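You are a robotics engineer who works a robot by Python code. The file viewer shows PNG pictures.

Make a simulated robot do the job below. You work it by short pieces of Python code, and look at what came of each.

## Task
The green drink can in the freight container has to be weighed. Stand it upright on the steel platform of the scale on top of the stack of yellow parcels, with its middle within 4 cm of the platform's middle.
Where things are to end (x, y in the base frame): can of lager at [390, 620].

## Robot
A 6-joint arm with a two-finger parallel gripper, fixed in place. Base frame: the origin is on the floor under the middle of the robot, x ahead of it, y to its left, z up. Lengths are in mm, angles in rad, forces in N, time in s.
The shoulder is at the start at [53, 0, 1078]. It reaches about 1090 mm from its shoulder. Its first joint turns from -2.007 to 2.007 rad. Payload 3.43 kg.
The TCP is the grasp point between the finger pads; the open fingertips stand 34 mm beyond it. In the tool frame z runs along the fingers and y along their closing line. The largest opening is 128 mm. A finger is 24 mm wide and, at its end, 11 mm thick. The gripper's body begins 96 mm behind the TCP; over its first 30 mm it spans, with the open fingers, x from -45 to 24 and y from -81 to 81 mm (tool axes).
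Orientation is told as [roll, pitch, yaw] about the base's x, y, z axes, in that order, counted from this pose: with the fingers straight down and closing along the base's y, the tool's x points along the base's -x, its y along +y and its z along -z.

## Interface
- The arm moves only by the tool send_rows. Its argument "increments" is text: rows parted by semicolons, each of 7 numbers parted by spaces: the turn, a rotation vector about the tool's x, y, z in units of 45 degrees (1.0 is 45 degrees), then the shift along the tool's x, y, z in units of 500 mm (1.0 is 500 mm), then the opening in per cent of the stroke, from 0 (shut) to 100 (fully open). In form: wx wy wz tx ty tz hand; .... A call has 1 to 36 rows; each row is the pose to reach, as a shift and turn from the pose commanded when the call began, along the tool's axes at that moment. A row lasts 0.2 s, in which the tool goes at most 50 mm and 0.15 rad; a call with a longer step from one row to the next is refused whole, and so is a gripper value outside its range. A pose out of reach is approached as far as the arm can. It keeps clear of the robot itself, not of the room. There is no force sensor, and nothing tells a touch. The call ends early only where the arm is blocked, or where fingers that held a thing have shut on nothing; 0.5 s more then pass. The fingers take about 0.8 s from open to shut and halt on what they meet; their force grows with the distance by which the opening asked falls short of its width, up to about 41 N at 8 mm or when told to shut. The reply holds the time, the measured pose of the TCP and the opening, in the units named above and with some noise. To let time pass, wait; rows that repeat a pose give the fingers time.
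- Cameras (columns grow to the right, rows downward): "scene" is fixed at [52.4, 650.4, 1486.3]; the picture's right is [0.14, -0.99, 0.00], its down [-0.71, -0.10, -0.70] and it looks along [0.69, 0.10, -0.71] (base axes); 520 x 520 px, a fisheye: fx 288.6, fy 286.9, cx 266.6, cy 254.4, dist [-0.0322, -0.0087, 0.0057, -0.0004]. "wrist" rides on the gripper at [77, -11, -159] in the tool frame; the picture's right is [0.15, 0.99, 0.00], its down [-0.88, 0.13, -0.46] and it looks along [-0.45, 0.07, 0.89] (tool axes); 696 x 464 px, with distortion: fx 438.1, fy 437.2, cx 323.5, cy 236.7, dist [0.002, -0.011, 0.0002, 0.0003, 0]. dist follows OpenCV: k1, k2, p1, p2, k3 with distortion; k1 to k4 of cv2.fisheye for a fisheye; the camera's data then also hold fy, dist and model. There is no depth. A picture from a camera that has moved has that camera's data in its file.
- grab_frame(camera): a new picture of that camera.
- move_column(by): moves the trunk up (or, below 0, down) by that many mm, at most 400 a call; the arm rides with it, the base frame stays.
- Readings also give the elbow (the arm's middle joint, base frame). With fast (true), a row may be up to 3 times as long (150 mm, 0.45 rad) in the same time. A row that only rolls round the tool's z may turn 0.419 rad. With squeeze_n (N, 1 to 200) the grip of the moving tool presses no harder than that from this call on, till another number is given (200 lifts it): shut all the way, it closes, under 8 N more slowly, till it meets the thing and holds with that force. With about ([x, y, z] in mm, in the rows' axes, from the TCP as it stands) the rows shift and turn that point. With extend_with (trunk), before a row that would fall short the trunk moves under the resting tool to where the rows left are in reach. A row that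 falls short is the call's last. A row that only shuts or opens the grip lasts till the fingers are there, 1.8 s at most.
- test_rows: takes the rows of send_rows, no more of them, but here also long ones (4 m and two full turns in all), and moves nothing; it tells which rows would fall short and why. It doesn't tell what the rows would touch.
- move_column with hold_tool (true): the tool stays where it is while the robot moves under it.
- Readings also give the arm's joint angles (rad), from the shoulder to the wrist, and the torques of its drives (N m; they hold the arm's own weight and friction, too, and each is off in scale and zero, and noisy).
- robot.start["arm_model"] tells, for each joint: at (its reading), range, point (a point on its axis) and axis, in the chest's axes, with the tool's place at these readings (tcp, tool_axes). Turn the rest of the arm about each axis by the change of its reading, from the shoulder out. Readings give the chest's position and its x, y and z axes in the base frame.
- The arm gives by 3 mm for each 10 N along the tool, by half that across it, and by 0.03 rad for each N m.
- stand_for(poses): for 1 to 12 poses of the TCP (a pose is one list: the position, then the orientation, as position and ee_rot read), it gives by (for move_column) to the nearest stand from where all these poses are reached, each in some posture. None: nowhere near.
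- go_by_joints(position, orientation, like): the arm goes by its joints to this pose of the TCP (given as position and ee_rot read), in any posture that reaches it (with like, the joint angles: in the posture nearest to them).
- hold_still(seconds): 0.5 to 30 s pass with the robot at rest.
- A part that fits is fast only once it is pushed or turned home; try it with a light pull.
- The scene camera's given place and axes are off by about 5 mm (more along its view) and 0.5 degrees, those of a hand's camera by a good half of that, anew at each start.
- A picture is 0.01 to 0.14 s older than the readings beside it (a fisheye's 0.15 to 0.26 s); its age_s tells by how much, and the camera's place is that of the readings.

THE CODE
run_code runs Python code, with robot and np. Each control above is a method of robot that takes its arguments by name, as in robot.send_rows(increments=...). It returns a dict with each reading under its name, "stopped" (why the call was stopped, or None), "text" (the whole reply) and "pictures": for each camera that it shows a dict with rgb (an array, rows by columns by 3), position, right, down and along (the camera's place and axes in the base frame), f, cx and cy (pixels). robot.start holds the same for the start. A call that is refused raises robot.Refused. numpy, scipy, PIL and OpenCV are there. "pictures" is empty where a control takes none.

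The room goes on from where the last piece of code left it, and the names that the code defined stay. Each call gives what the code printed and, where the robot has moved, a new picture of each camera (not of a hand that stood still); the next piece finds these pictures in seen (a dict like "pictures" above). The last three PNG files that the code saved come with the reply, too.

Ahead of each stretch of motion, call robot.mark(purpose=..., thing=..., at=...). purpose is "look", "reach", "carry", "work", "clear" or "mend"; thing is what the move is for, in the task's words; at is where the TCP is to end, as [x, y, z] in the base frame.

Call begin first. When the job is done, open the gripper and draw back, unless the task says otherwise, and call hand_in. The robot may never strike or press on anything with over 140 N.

Request:
begin()

```text
The code runs in /workdir/runs/start0.
time_s: 0.0
position: [520.5, 228.0, 1221.4]
ee_rot: [-0.001, -0.001, 0.001]
finger_gap: 128.1
joint angles: [-0.456, 0.138, 0.0, 1.567, 0.0, 1.436, 0.456]
joint torques: [0.35, -18.58, 1.18, -10.03, -0.17, -0.01, -0.06]
elbow: [144.1, 40.7, 1490.1]
trunk travel left (down, up): [-593.0, 197.0]
chest position: [52.5, 0.4, 1078.0]
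chest axes: [[1.0, 0.0, 0.0], [0.0, 1.0, -0.0001], [0.0, 0.0001, 1.0]]
at 0 s; pictures: scene, wrist
```

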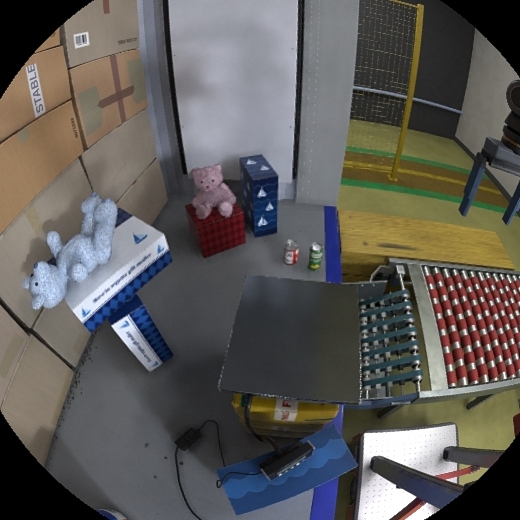

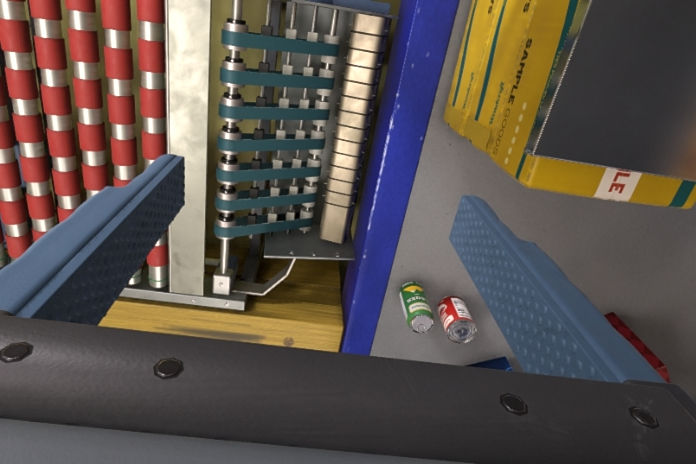

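```python
import pprint
from PIL import Image
s=robot.start
for k,v in s.items():
    if k!='pictures': print(k); pprint.pprint(v)
for k,p in s['pictures'].items():
    print(k,{a:b for a,b in p.items() if a!='rgb'})
Image.fromarray(s['pictures']['scene']['rgb']).resize((1560,1560),Image.LANCZOS).save('s.png')
Image.fromarray(s['pictures']['wrist']['rgb']).resize((1392,928),Image.LANCZOS).save('w.png')
```

```text
stopped
None
text
('time_s: 0.0\n'
 'position: [520.5, 228.0, 1221.4]\n'
 'ee_rot: [-0.001, -0.001, 0.001]\n'
 'finger_gap: 128.1\n'
 'joint angles: [-0.456, 0.138, 0.0, 1.567, 0.0, 1.436, 0.456]\n'
 'joint torques: [0.35, -18.58, 1.18, -10.03, -0.17, -0.01, -0.06]\n'
 'elbow: [144.1, 40.7, 1490.1]\n'
 'trunk travel left (down, up): [-593.0, 197.0]\n'
 'chest position: [52.5, 0.4, 1078.0]\n'
 'chest axes: [[1.0, 0.0, 0.0], [0.0, 1.0, -0.0001], [0.0, 0.0001, 1.0]]')
time_s
0.0
position
[520.5, 228.0, 1221.4]
ee_rot
[-0.001, -0.001, 0.001]
finger_gap
128.1
joint angles
[-0.456, 0.138, 0.0, 1.567, 0.0, 1.436, 0.456]
joint torques
[0.35, -18.58, 1.18, -10.03, -0.17, -0.01, -0.06]
elbow
[144.1, 40.7, 1490.1]
trunk travel left (down, up)
[-593.0, 197.0]
chest position
[52.5, 0.4, 1078.0]
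chest axes
[[1.0, 0.0, 0.0], [0.0, 1.0, -0.0001], [0.0, 0.0001, 1.0]]
arm_model
{'at': [-0.45518, 0.13736, 0.0, 1.56731, 0.0, 1.43693, 0.45501],
 'axis': [[0.0, 0.0001, -1.0],
          [-0.4396, 0.8982, 0.0],
          [0.0, 0.0, 0.0],
          [-0.4396, 0.8982, 0.0],
          [0.8902, 0.4357, -0.1334],
          [-0.4396, 0.8982, 0.0],
          [0.0001, 0.0001, -1.0]],
 'point': [[0.0, -0.1, -99.9],
           [0.0, -0.1, 0.1],
           [15.5, 7.5, 124.9],
           [88.2, 43.1, 410.5],
           [212.7, 104.0, 433.3],
           [467.0, 228.5, 395.2],
           [467.0, 228.5, 325.2]],
 'range': [[-1.95477, 1.95477],
           [-0.31416, 2.70526],
           [0.0, 0.0],
           [0.03491, 2.56563],
           [-2.86234, 2.86234],
           [-2.00713, 2.00713],
           [-3.00197, 3.00197]],
 'slides': [False, False, False, False, False, False, False],
 'tcp': [467.0, 228.5, 144.2],
 'tool_axes': [[-1.0, -0.0001, -0.0001],
               [-0.0001, 1.0, 0.0001],
               [0.0001, 0.0001, -1.0]]}
scene {'position': array([  52.4,  650.4, 1486.3]), 'right': array([ 0.1377, -0.9905,  0.    ]), 'down': array([-0.7057, -0.0981, -0.7017]), 'along': array([ 0.695 ,  0.0966, -0.7125]), 'f': 288.6, 'cx': 266.6, 'cy': 254.4, 'fy': 286.9, 'dist': array([-0.0322, -0.0087,  0.0057, -0.0004]), 'model': 'fisheye', 'age_s': 0.212}
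wrist {'position': array([ 443.6,  217.5, 1382. ]), 'right': array([-0.1488,  0.9889, -0.    ]), 'down': array([0.8801, 0.1324, 0.4559]), 'along': array([ 0.4507,  0.0678, -0.89  ]), 'f': 438.1, 'cx': 323.5, 'cy': 236.7, 'fy': 437.2, 'dist': array([ 0.002 , -0.011 ,  0.0002,  0.0003,  0.    ]), 'model': 'radial', 'age_s': 0.018}
at 0 s; pictures: s.png, w.png
```

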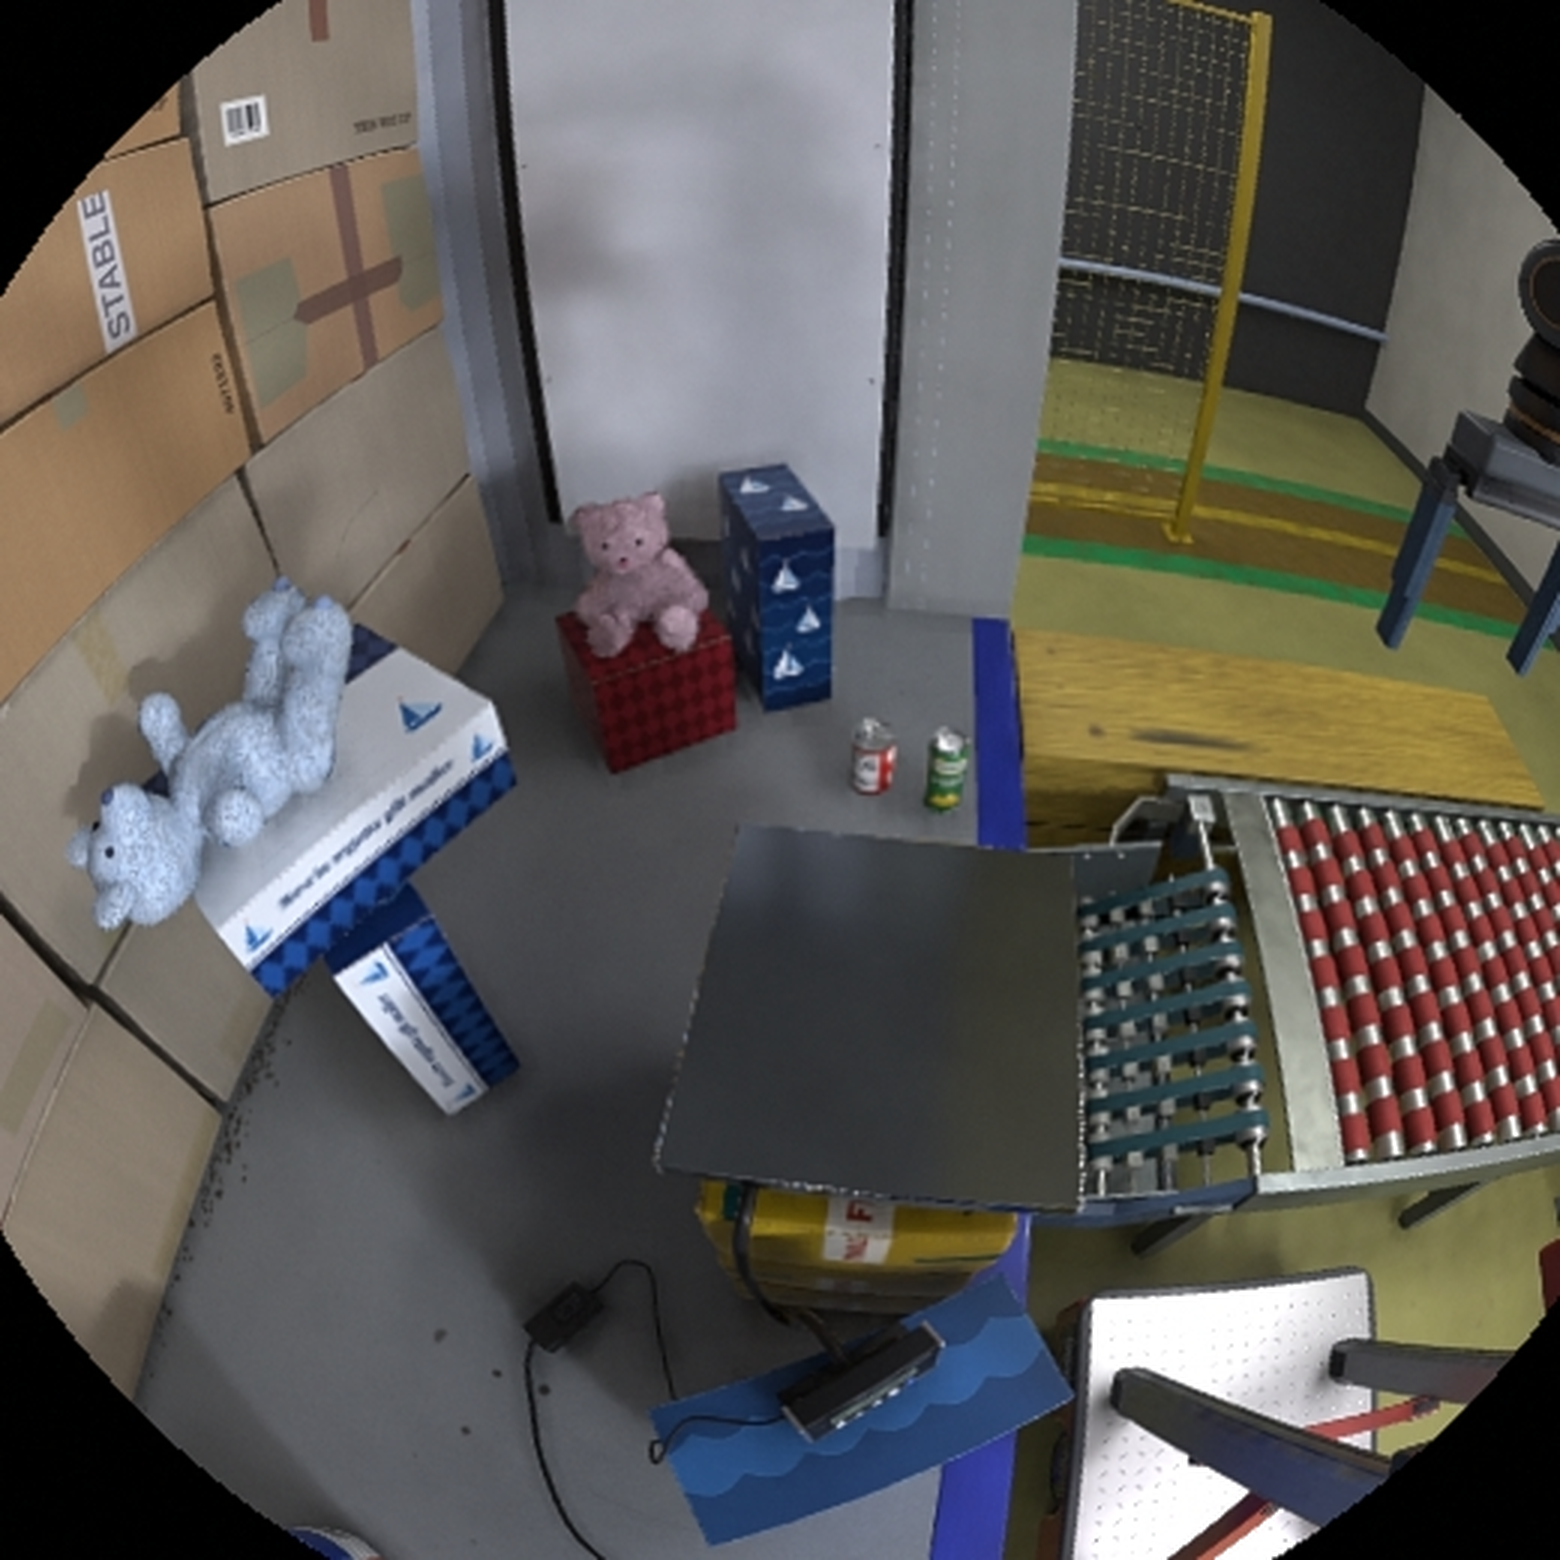

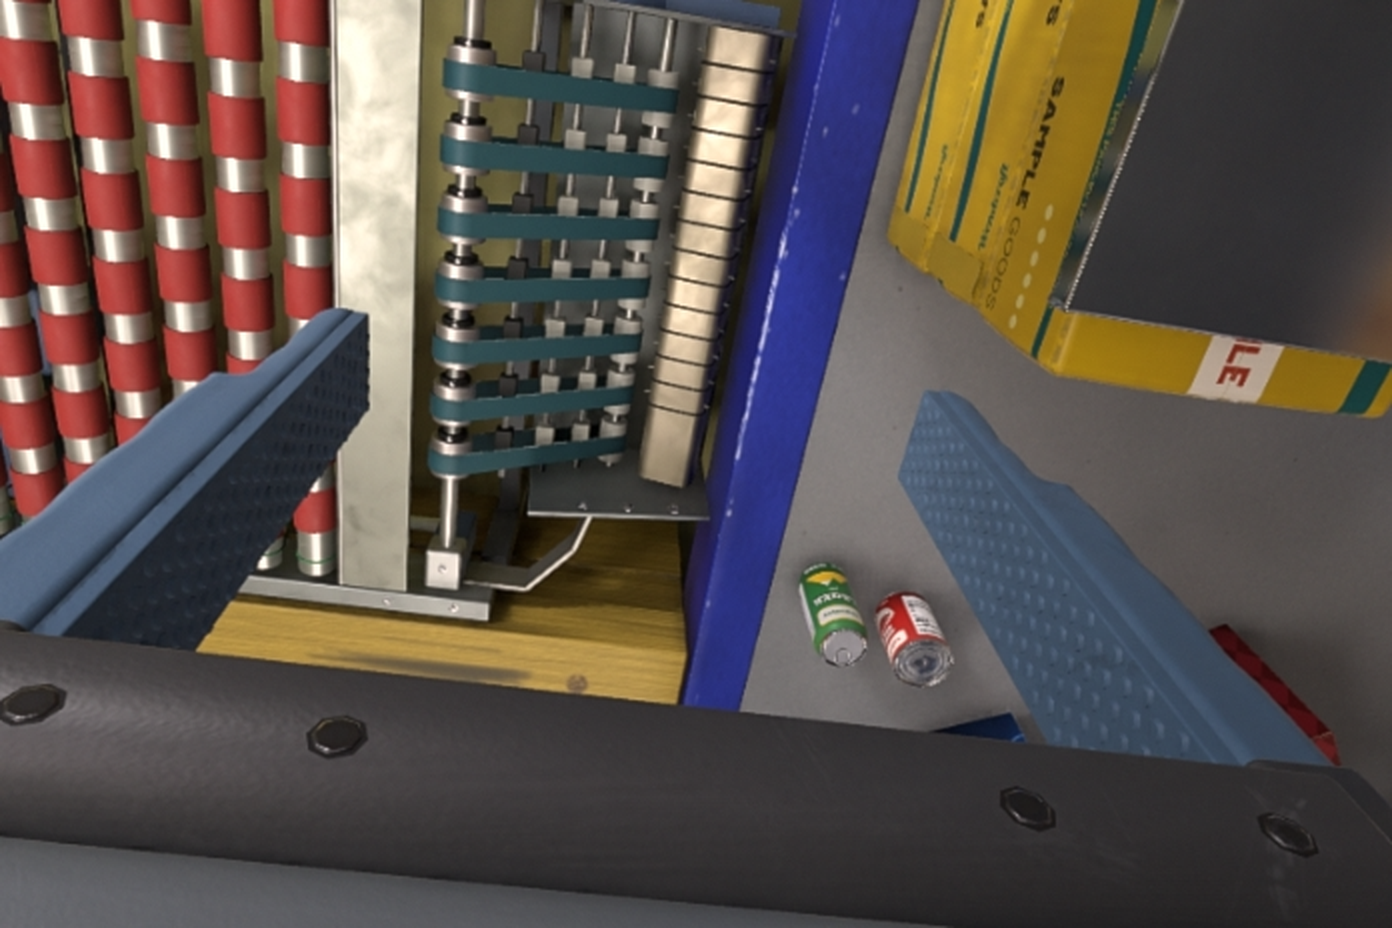

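```python
import cv2
from PIL import ImageDraw
from scipy.spatial.transform import Rotation as Ro
from scipy.optimize import least_squares
np.set_printoptions(precision=3,suppress=True)
def Kof(p): return np.array([[p['f'],0,p['cx']],[0,p['fy'],p['cy']],[0,0,1.]])
def Rof(p): return np.array([p['right'],p['down'],p['along']]).T
def ray(p,uv):
    a=np.array(uv,float).reshape(1,1,2)
    if p['model']=='fisheye': n=cv2.fisheye.undistortPoints(a,Kof(p),np.array(p['dist'],float))
    else: n=cv2.undistortPoints(a,Kof(p),np.array(p['dist'],float))
    d=Rof(p)@np.array([*n.ravel(),1.]); return np.array(p['position'],float),d/np.linalg.norm(d)
def proj(p,X):
    X=np.array(X,float).reshape(-1,3); c=(X-p['position'])@Rof(p)
    if p['model']=='fisheye': u,_=cv2.fisheye.projectPoints(c.reshape(-1,1,3),np.zeros(3),np.zeros(3),Kof(p),np.array(p['dist'],float))
    else: u,_=cv2.projectPoints(c.reshape(-1,1,3),np.zeros(3),np.zeros(3),Kof(p),np.array(p['dist'],float))
    return u.reshape(-1,2)
def onz(p,uv,z):
    o,d=ray(p,uv); return o+d*(z-o[2])/d[2]
def tri(*obs):
    A=np.zeros((3,3));b=np.zeros(3);rs=[ray(p,uv) for p,uv in obs]
    for o,d in rs:
        M=np.eye(3)-np.outer(d,d);A+=M;b+=M@o
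    X=np.linalg.solve(A,b)
    return X,[round(float(np.linalg.norm(np.cross(X-o,d))),1) for o,d in rs]
def avg(cam,n=6):
    fs=[robot.grab_frame(camera=cam)['pictures'][cam] for i in range(n)]
    p=dict(fs[-1]); p['rgb']=np.mean([f['rgb'] for f in fs],0).astype(np.uint8)
    for k in ['position','right','down','along']: p[k]=np.mean([f[k] for f in fs],0)
    return p
def crop(p,box,sc,name,pts=None,step=10):
    x0,y0,x1,y1=box
    im=Image.fromarray(p['rgb']).crop(box).resize(((x1-x0)*sc,(y1-y0)*sc),Image.BICUBIC)
    d=ImageDraw.Draw(im)
    for x in range((x0//step+1)*step,x1,step):
        X=(x-x0+.5)*sc; d.line([X,0,X,8],fill='yellow'); d.text((X+2,8),str(x),fill='yellow')
    for y in range((y0//step+1)*step,y1,step):
        Y=(y-y0+.5)*sc; d.line([0,Y,8,Y],fill='yellow'); d.text((10,Y-5),str(y),fill='yellow')
    if pts is not None:
        for u,v in pts:
            X=(u-x0+.5)*sc;Y=(v-y0+.5)*sc; d.ellipse([X-1.2,Y-1.2,X+1.2,Y+1.2],fill='magenta')
    im.save(name)
S0=avg('scene');W0=avg('wrist')
print(W0['position'],W0['along'])
crop(S0,(270,225,350,285),14,'a.png')
crop(W0,(385,268,495,355),10,'b.png')
crop(W0,(430,0,696,220),5,'c.png',step=20)
print(robot.grab_frame(camera='scene')['text'])
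```

```text
[ 443.6  217.5 1382. ] [ 0.451  0.068 -0.89 ]
taken
at 0 s; pictures: a.png, b.png, c.png
```

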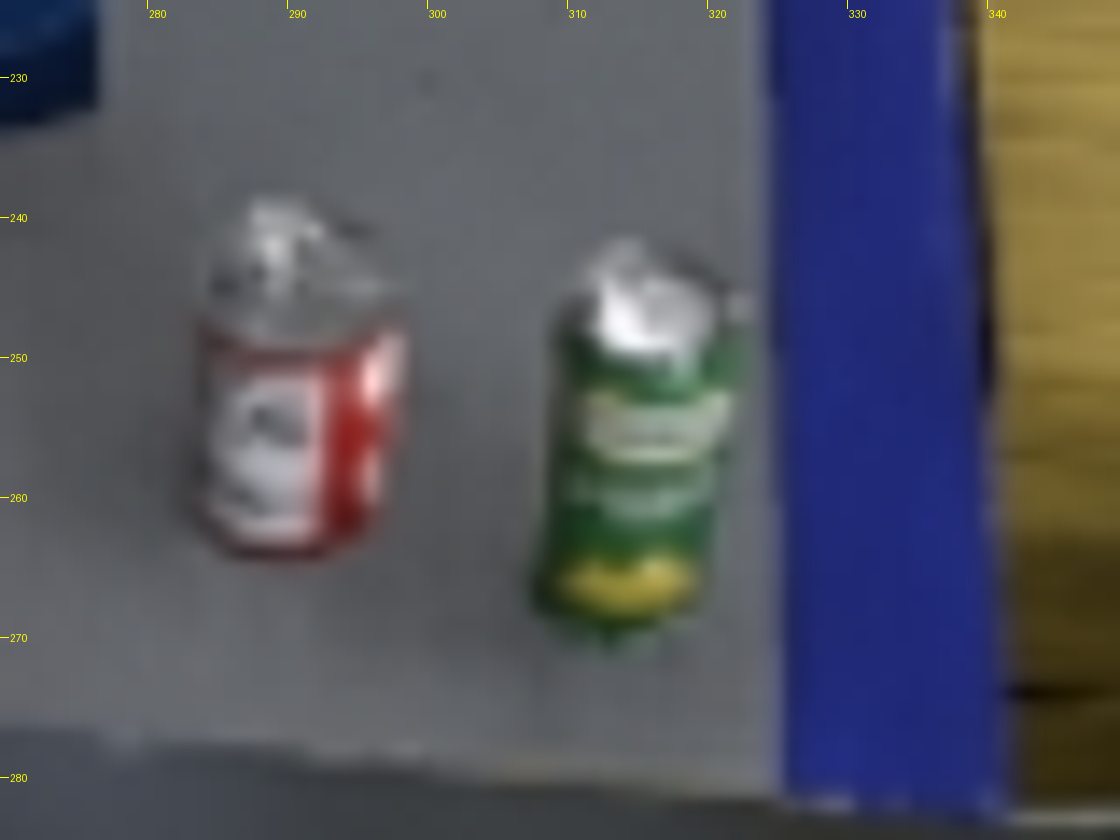

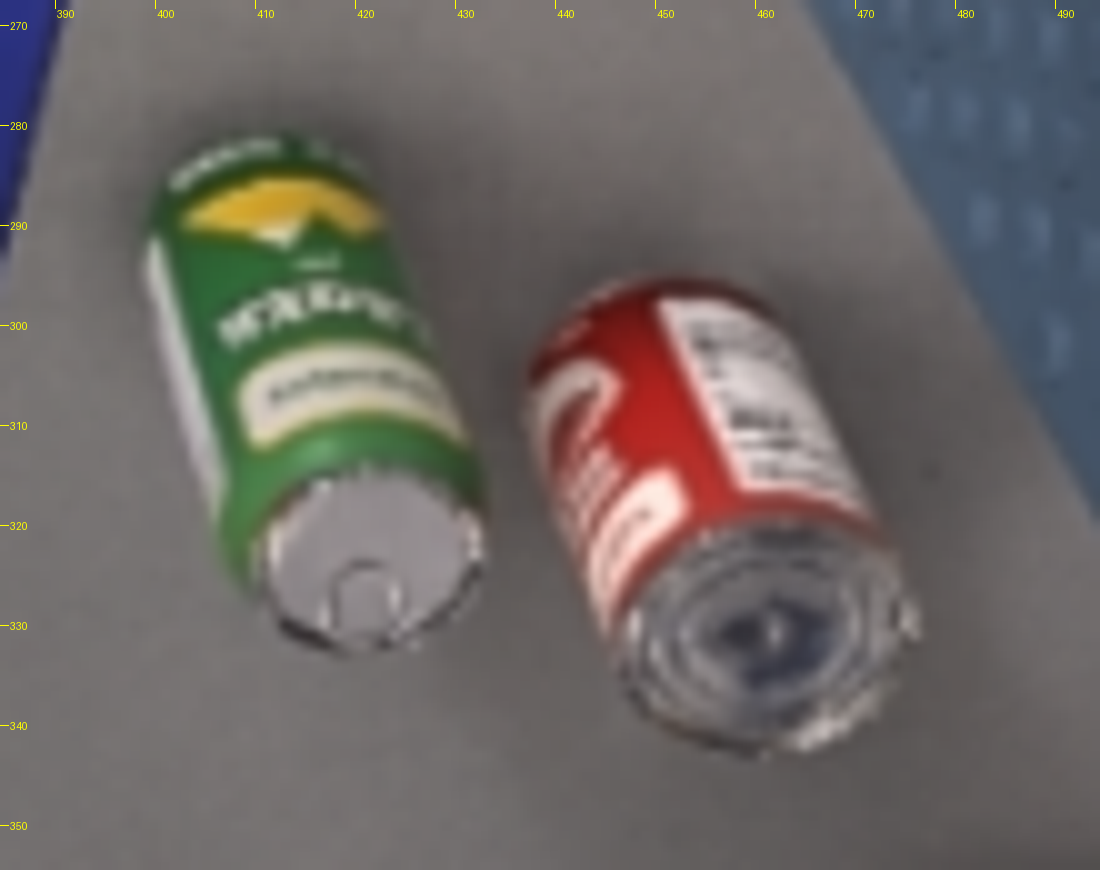

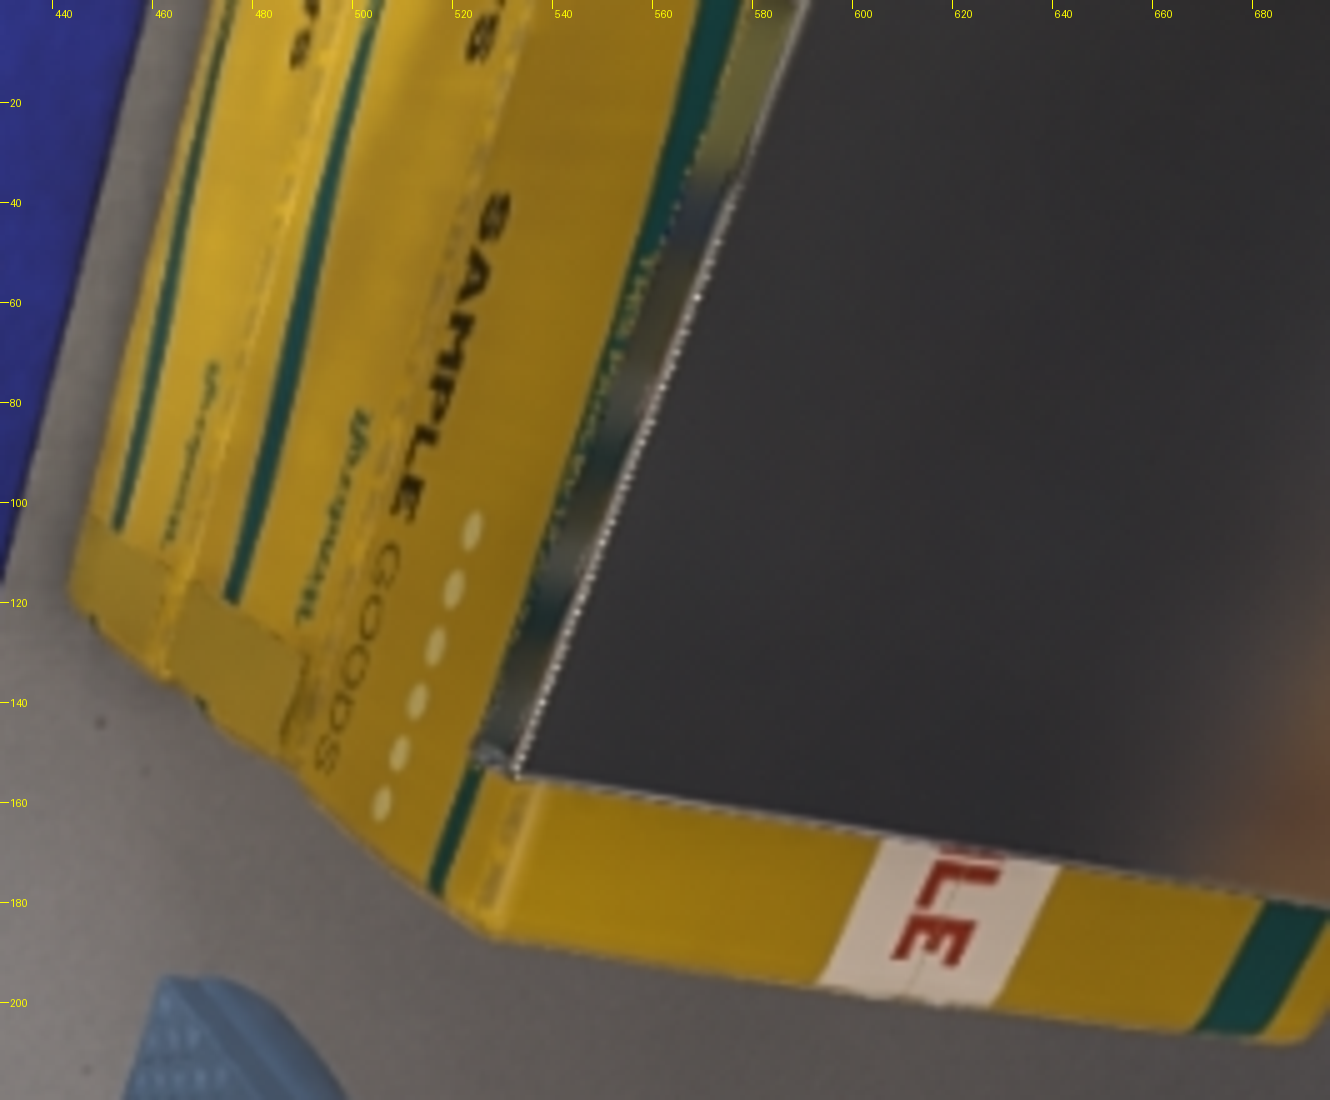

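```python
g=tri((S0,(316.3,246)),(W0,(421.3,323.5)));print('green top',g)
r_=tri((S0,(291,244)),(W0,(461,331)));print('red top',r_)
print('green bottom',tri((S0,(313.3,265.5)),(W0,(411,290.5))))
c=tri((S0,(358.5,284.3)),(W0,(532.8,154.5)));print('corner',c)
z=c[0][2]
cs=[onz(S0,uv,z) for uv in [(358.5,284.3),(246,275.5),(218.5,388.5),(361,403)]]
print(np.array(cs),np.mean(cs,0))
print('knot',tri((S0,(365.3,243.5)),(W0,(288,341))))
print('bearing',tri((S0,(400.5,269.5)),(W0,(221,284))))
crop(S0,(205,260,385,420),7,'a.png')
crop(S0,(320,195,480,330),8,'b.png')
crop(W0,(180,200,400,370),6,'c.png')
```

```text
green top (array([1069.76 ,  550.271,  535.794]), [0.5, 0.5])
red top (array([1109.769,  673.643,  494.107]), [0.2, 0.2])
green bottom (array([1066.905,  549.001,  398.991]), [0.6, 0.6])
corner (array([547.786, 470.48 , 900.233]), [1.9, 1.9])
[[545.75  469.733 900.233]
 [537.807 773.341 900.233]
 [219.456 774.825 900.233]
 [217.778 474.599 900.233]] [380.198 623.125 900.233]
knot (array([1303.047,  241.029,  380.512]), [2.4, 2.4])
bearing (array([1154.704,   31.373,  345.836]), [4.6, 4.6])
at 0 s; pictures: a.png, b.png, c.png
```

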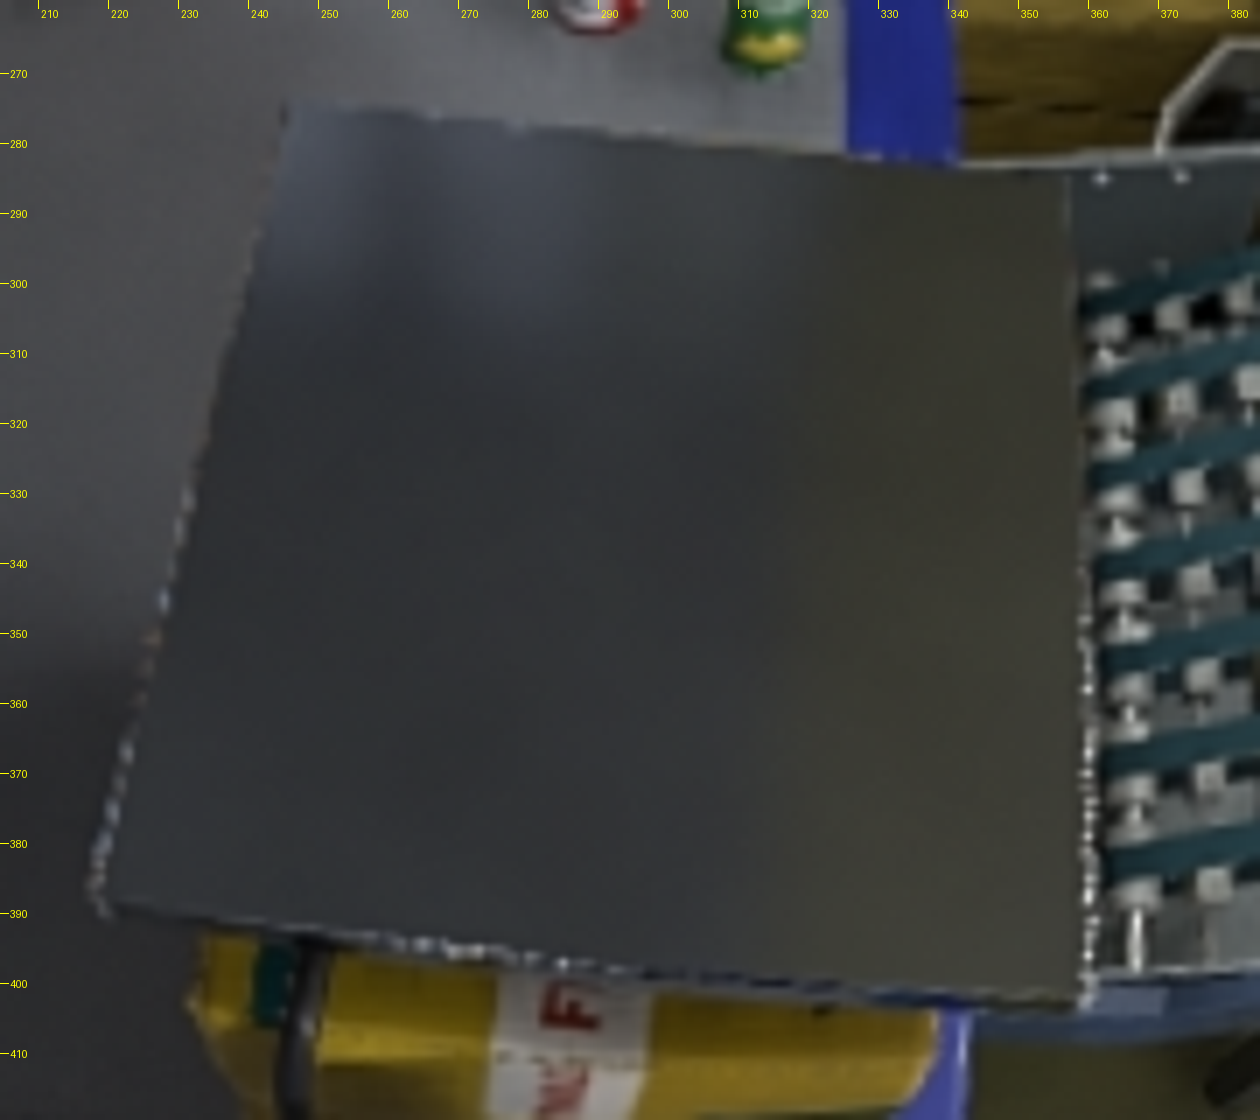

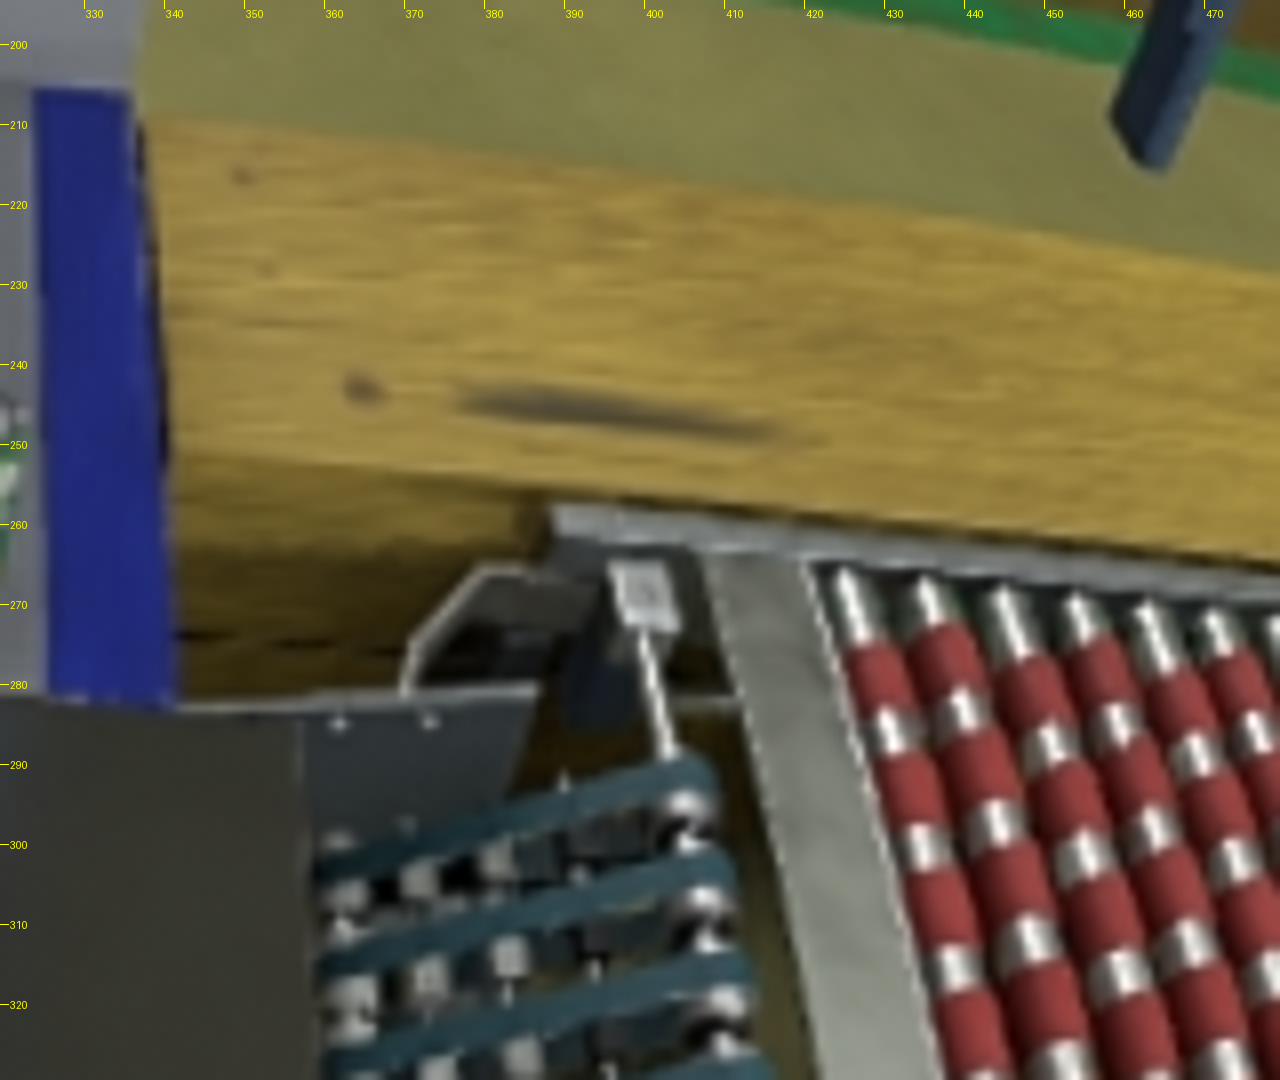

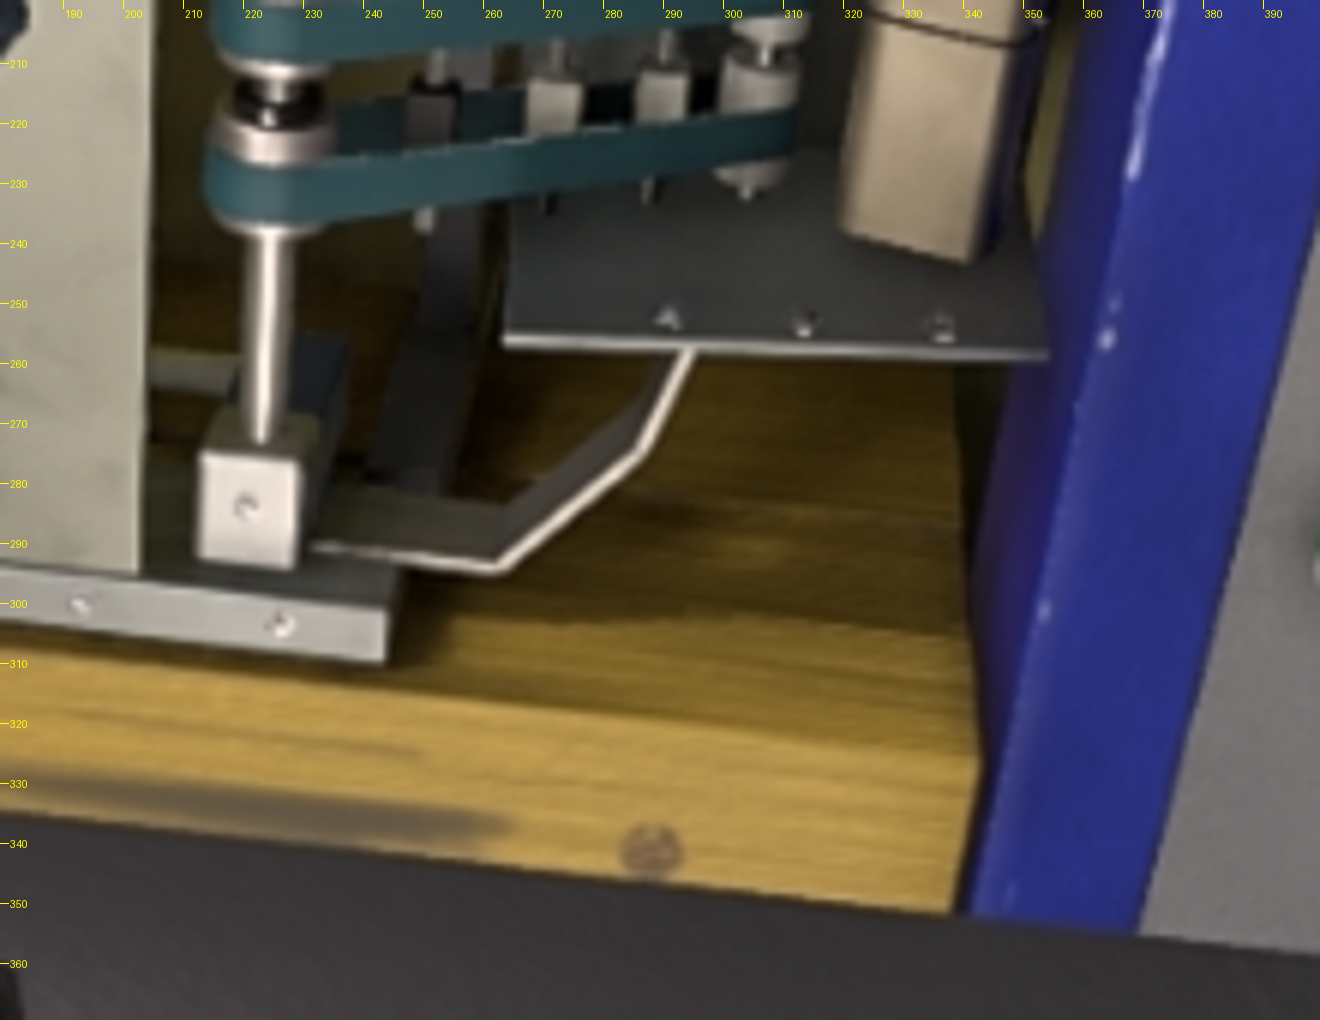

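```python
R0=np.array([[-1,0,0],[0,1,0],[0,0,-1.]]).T
def Rt(rpy): return Ro.from_euler('xyz',rpy).as_matrix()@R0
def rpy_of(R): return Ro.from_matrix(R@R0.T).as_euler('xyz')
print(Rt([0,-1.0,0.5]))
for tilt in [0,20,30,45,60,70,80,89]:
    for yaw in [0.3,0.55]:
        try:
            r=robot.stand_for(poses=[[1068,550,490,0,-np.radians(tilt),yaw]])
            print(tilt,yaw,r['text'])
        except robot.Refused as e: print(tilt,e)
print(r)
```

```text
[[-0.474 -0.479  0.738]
 [-0.259  0.878  0.403]
 [-0.841  0.    -0.54 ]]
0 0.3 by: None
0 0.55 by: None
20 0.3 by: None
20 0.55 by: None
30 0.3 by: None
30 0.55 by: None
45 0.3 by: None
45 0.55 by: None
60 0.3 by: None
60 0.55 by: None
70 0.3 by: None
70 0.55 by: -500.0
80 0.3 by: -500.0
80 0.55 by: -500.0
89 0.3 by: -500.0
89 0.55 by: -500.0
{'stopped': None, 'text': 'by: -500.0', 'by': -500.0, 'pictures': {}}
at 0 s; pictures: scene, wrist
```

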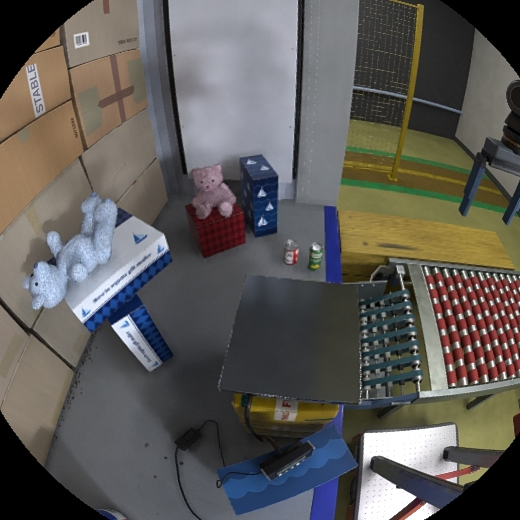

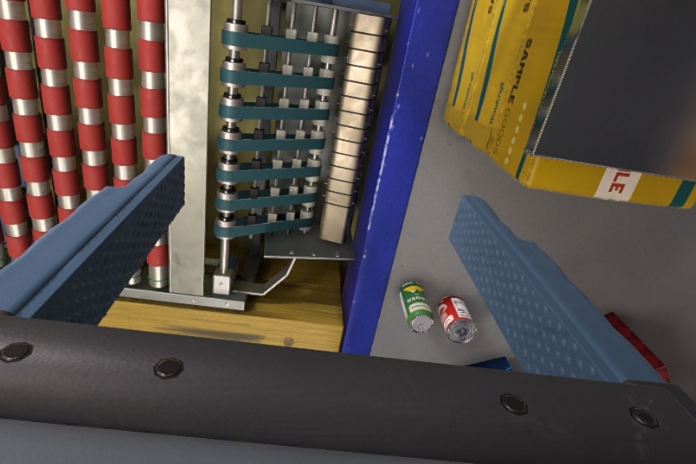

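```python
def sf(p,tilt,yaw): return robot.stand_for(poses=[[*map(float,p),0,-float(np.radians(tilt)),float(yaw)]])['by']
import time
t=time.time()
for z in [300,400,490,600,700,800,900,1078,1250]:
    lo,hi=900,1600;b=None
    for i in range(7):
        m=(lo+hi)/2; r=sf([m,0,z],85,0)
        if r is None: hi=m
        else: lo=m;b=r
    print(z,lo,b,round(time.time()-t))
    if time.time()-t>60: break
print('plate corner',tri((S0,(386.5,280.5)),(W0,(263.3,256))))
print('plate corner2',onz(W0,(354,258.5),tri((S0,(386.5,280.5)),(W0,(263.3,256)))[0][2]))
for uv in [(353,300),(373,205),(370,355),(398,245)]: print('sill',onz(W0,uv,390))
for uv in [(255,237),(277,232.5),(204,257),(245,243)]: print('boxes',onz(S0,uv,390))
print('stack corner',onz(W0,(443,118),390))
```

```text
300 1200.78125 -500.0 0
400 1228.125 -500.0 1
490 1239.0625 -500.0 1
600 1239.0625 -500.0 1
700 1228.125 -500.0 2
800 1200.78125 -400.0 2
900 1173.4375 -300.0 2
1078 1124.21875 -200.0 3
1250 1080.46875 0.0 3
plate corner (array([1035.661,  144.597,  370.561]), [1.0, 1.0])
plate corner2 [1008.315  384.551  370.561]
sill [1127.505  402.341  390.   ]
sill [841.319 400.112 390.   ]
sill [1314.361  487.306  390.   ]
sill [941.207 485.878 390.   ]
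boxes [1250.95   883.536  390.   ]
boxes [1307.101  764.092  390.   ]
boxes [1055.878 1129.699  390.   ]
boxes [1193.922  930.401  390.   ]
stack corner [611.099 512.544 390.   ]
at 0 s; pictures: scene, wrist
```

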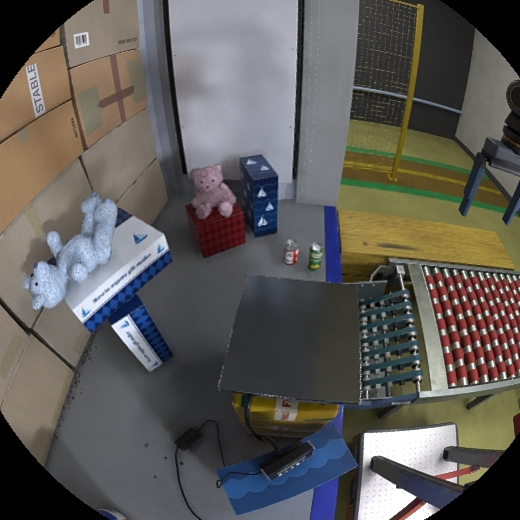

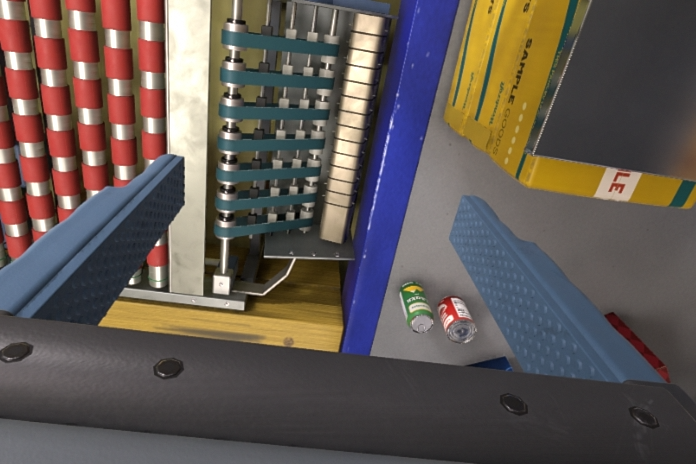

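```python
for by in [0,-100,-200,-300,-400,-500,-590]:
    z=1078+by
    lo,hi=900,1400;b=None
    for i in range(10):
        m=(lo+hi)/2; r=sf([m,0,z],89.5,0)
        if r is None or r<by-15: hi=m
        else: lo=m;b=r
    print(by,round(lo,1),b)
for z in [200,300,400]:
    lo,hi=900,1400;b=None
    for i in range(10):
        m=(lo+hi)/2; r=sf([m,0,z],89.5,0)
        if r is None: hi=m
        else: lo=m;b=r
    print(z,round(lo,1),b)
AM=s['arm_model']
def fk(q,chest):
    T=np.eye(4);pts=[]
    for i in range(7):
        a=np.array(AM['axis'][i]);p=np.array(AM['point'][i])
        pts.append(T[:3,:3]@p+T[:3,3]+chest)
        if np.linalg.norm(a)<.5: continue
        R=Ro.from_rotvec(a/np.linalg.norm(a)*(q[i]-AM['at'][i])).as_matrix()
        M=np.eye(4);M[:3,:3]=R;M[:3,3]=p-R@p;T=T@M
    return T[:3,:3]@np.array(AM['tcp'])+T[:3,3]+chest, T[:3,:3]@np.array(AM['tool_axes']).T,np.array(pts)
def ik(p,R,chest,q0):
    q0=np.array(q0,float)
    def f(q):
        a,b,_=fk(q,chest); return np.r_[a-p,300*Ro.from_matrix(b@R.T).as_rotvec(),0.5*(q-q0)]
    r=least_squares(f,q0); return r.x,np.linalg.norm(r.fun[:6])
print(fk(s['joint angles'],np.array(s['chest position'])))
```

```text
0 985.9 0.0
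-100 1013.8 -100.0
-200 1041.6 -200.0
-300 1069.4 -300.0
-400 1097.3 -400.0
-500 1244.2 -500.0
-590 1239.8 -500.0
200 1150.5 -500.0
300 1195.4 -500.0
400 1224.7 -500.0
(array([ 519.679,  229.463, 1221.998]), array([[-1.   ,  0.   ,  0.001],
       [ 0.   ,  1.   ,  0.   ],
       [-0.001,  0.   , -1.   ]]), array([[  52.5  ,    0.3  ,  978.1  ],
       [  52.5  ,    0.3  , 1078.1  ],
       [  68.065,    7.948, 1202.889],
       [ 140.9  ,   43.688, 1488.437],
       [ 265.357,  104.693, 1511.191],
       [ 519.544,  229.396, 1472.998],
       [ 519.581,  229.415, 1402.998]]))
at 0 s; pictures: scene, wrist
```

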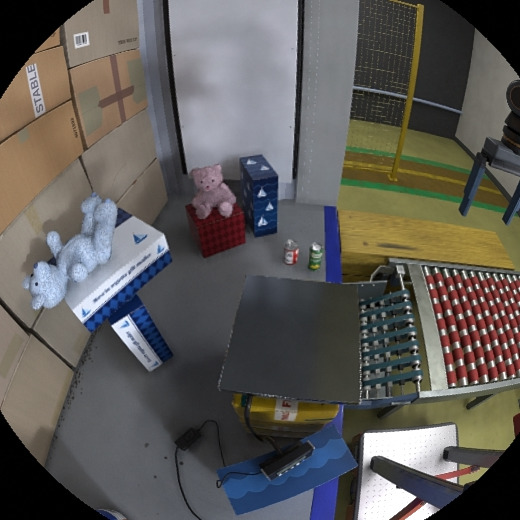

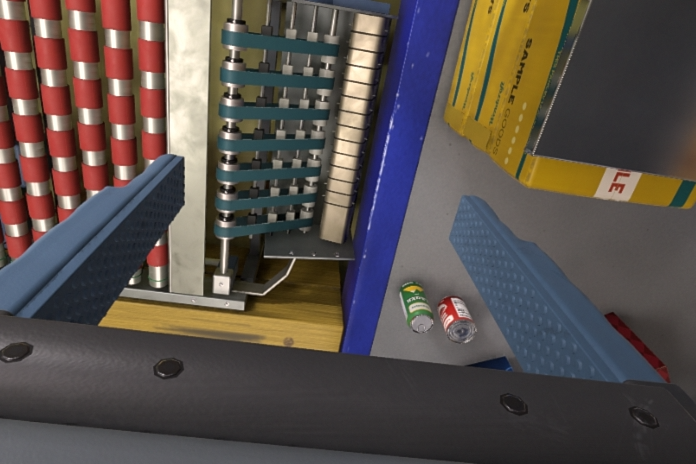

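```python
robot.mark(purpose="reach",thing="green drink can",at=[1068,550,485])
r=robot.move_column(by=-180);print(r['text'])
W1=robot.grab_frame(camera='wrist')['pictures']['wrist']
if r['stopped'] is None:
    r=robot.move_column(by=-400);print(r['text'])
last=r
Image.fromarray(W1['rgb']).resize((1392,928),Image.LANCZOS).save('w.png')
```

```text
time_s: 2.8
position: [519.9, 227.8, 1042.8]
ee_rot: [-0.001, -0.001, 0.001]
finger_gap: 128.1
joint angles: [-0.501, 0.031, 0.0, 1.693, 0.0, 1.419, 0.501]
joint torques: [0.85, -14.48, 1.57, -9.88, -0.02, -0.1, -0.18]
elbow: [149.0, 27.4, 1318.6]
trunk travel left (down, up): [-413.0, 377.0]
chest position: [102.8, -0.3, 898.8]
chest axes: [[1.0, 0.0, 0.0], [0.0, 1.0, -0.0001], [0.0, 0.0001, 1.0]]
time_s: 8.0
position: [519.6, 228.0, 641.8]
ee_rot: [-0.001, -0.001, 0.001]
finger_gap: 128.1
joint angles: [-0.644, -0.192, 0.0, 1.918, 0.0, 1.415, 0.642]
joint torques: [0.44, -9.05, 0.91, -10.91, -0.01, 0.01, -0.12]
elbow: [180.9, -22.6, 916.2]
trunk travel left (down, up): [-13.0, 777.0]
chest position: [213.9, 0.8, 498.1]
chest axes: [[1.0, 0.0, -0.0001], [0.0, 1.0, -0.0001], [0.0001, 0.0001, 1.0]]
at 8 s; pictures: scene, wrist, w.png
```

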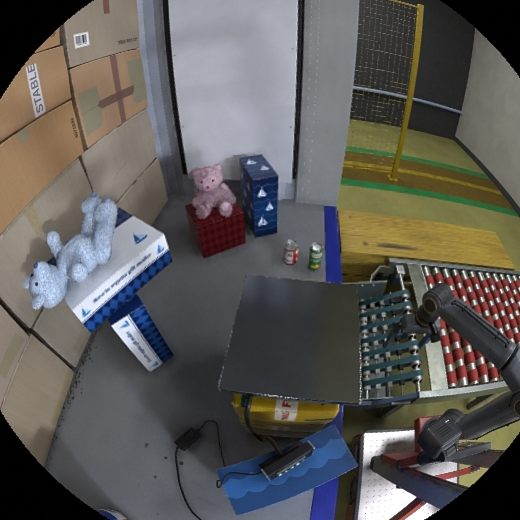

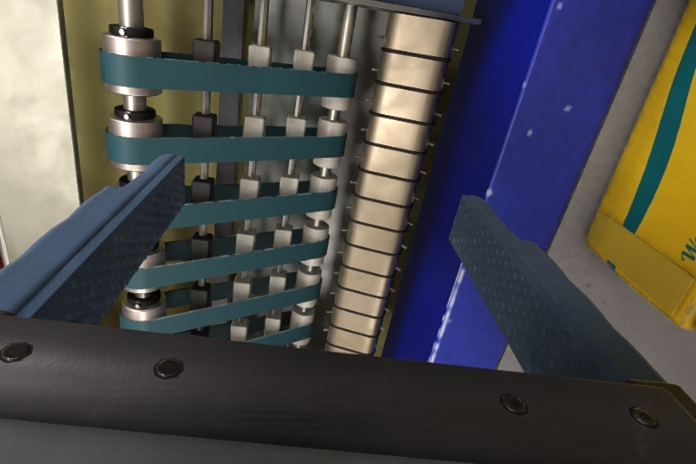

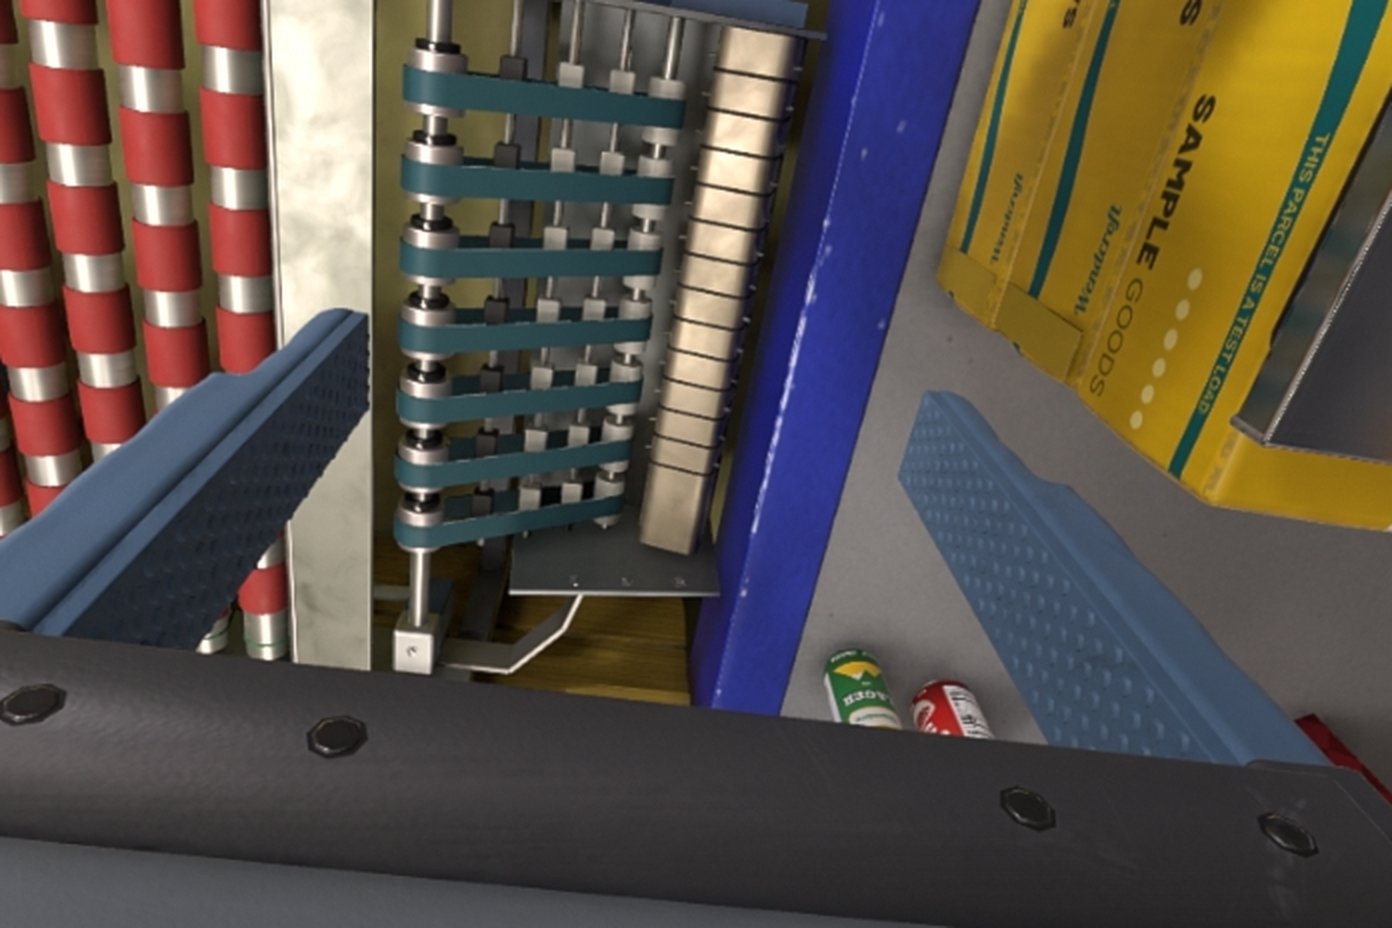

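```python
print('corner W0-W1',tri((W0,(532.8,154.5)),(W1,(632,222))))
print('corner all',tri((W0,(532.8,154.5)),(W1,(632,222)),(S0,(357,283.3))))
crop(W1,(600,190,680,240),12,'a.png')
def pose(r): return np.array(r['position'],float),Rt(r['ee_rot'])
def rows_of(cur,poses,hands):
    p0,Rc=cur;out=[]
    if np.isscalar(hands): hands=[hands]*len(poses)
    for (p,R),h in zip(poses,hands):
        w=Ro.from_matrix(Rc.T@R).as_rotvec()/(np.pi/4);t=Rc.T@(p-p0)/500
        out.append(' '.join('%.5f'%v for v in [*w,*t])+' %.1f'%h)
    return '; '.join(out)
def ease(n,a=0.25):
    t=(np.arange(n)+.5)/n; v=np.minimum(1,np.minimum(t,1-t)/a); return np.cumsum(v)/v.sum()
def line(cur,p,R,n):
    p0,Rc=cur;w=Ro.from_matrix(Rc.T@R).as_rotvec()
    return [(p0+(p-p0)*u,Rc@Ro.from_rotvec(w*u).as_matrix()) for u in ease(n)]
def sim(poses,r):
    q=np.array(r['joint angles']);ch=np.array(r['chest position']);pp,RR=pose(r)
    for p,R in poses:
        q,e=ik(p,R,ch,q);print(p.round(),q[[0,1,3,4,5,6]].round(2),round(e,1),'step',round(np.linalg.norm(p-pp)),round(Ro.from_matrix(RR.T@R).magnitude(),3));pp,RR=p,R
ch=np.array(last['chest position'])
G=np.array([1068,550,485.]);yaw=np.arctan2(G[1]-ch[1],G[0]-ch[0]);TILT=np.radians(57)
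RG=Rt([0,-TILT,yaw]);PRE=G-135*RG[:,2]
cur=pose(last);P=line(cur,PRE,RG,16);sim(P,last)
rows=rows_of(cur,P,100);print(robot.test_rows(increments=rows)['text'])
```

```text
corner W0-W1 (array([550.763, 473.854, 896.104]), [0.6, 0.6])
corner all (array([550.51 , 472.949, 897.654]), [0.7, 0.6, 0.4])
[524. 231. 641.] [-0.64 -0.19  1.92 -0.01  1.4   0.64] 0.0 step 6 0.012
[538. 239. 638.] [-0.64 -0.16  1.9  -0.02  1.36  0.62] 0.0 step 17 0.035
[562. 252. 634.] [-0.64 -0.13  1.88 -0.03  1.3   0.6 ] 0.0 step 28 0.059
[595. 271. 628.] [-0.65 -0.08  1.85 -0.06  1.21  0.57] 0.0 step 39 0.083
[633. 293. 621.] [-0.65 -0.02  1.82 -0.08  1.1   0.54] 0.0 step 44 0.095
[671. 315. 614.] [-0.64  0.04  1.78 -0.11  1.    0.51] 0.0 step 44 0.095
[708. 337. 607.] [-0.64  0.1   1.75 -0.13  0.89  0.48] 0.0 step 44 0.095
[746. 358. 600.] [-0.63  0.16  1.71 -0.15  0.78  0.44] 0.0 step 44 0.095
[784. 380. 593.] [-0.62  0.23  1.66 -0.16  0.67  0.41] 0.0 step 44 0.095
[822. 402. 586.] [-0.61  0.3   1.61 -0.17  0.57  0.36] 0.0 step 44 0.095
[859. 424. 579.] [-0.61  0.38  1.55 -0.17  0.47  0.32] 0.0 step 44 0.095
[897. 445. 572.] [-0.59  0.46  1.48 -0.16  0.37  0.25] 0.0 step 44 0.095
[930. 464. 566.] [-0.58  0.54  1.41 -0.12  0.29  0.17] 0.0 step 39 0.083
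[954. 478. 562.] [-0.58  0.6   1.35 -0.07  0.24  0.09] 0.0 step 28 0.059
[968. 486. 559.] [-0.57  0.63  1.31 -0.02  0.21  0.03] 0.0 step 17 0.035
[973. 489. 559.] [-0.57  0.65  1.3  -0.    0.21  0.  ] 0.0 step 6 0.012
every row is in reach
at 8 s; pictures: scene, wrist, a.png
```

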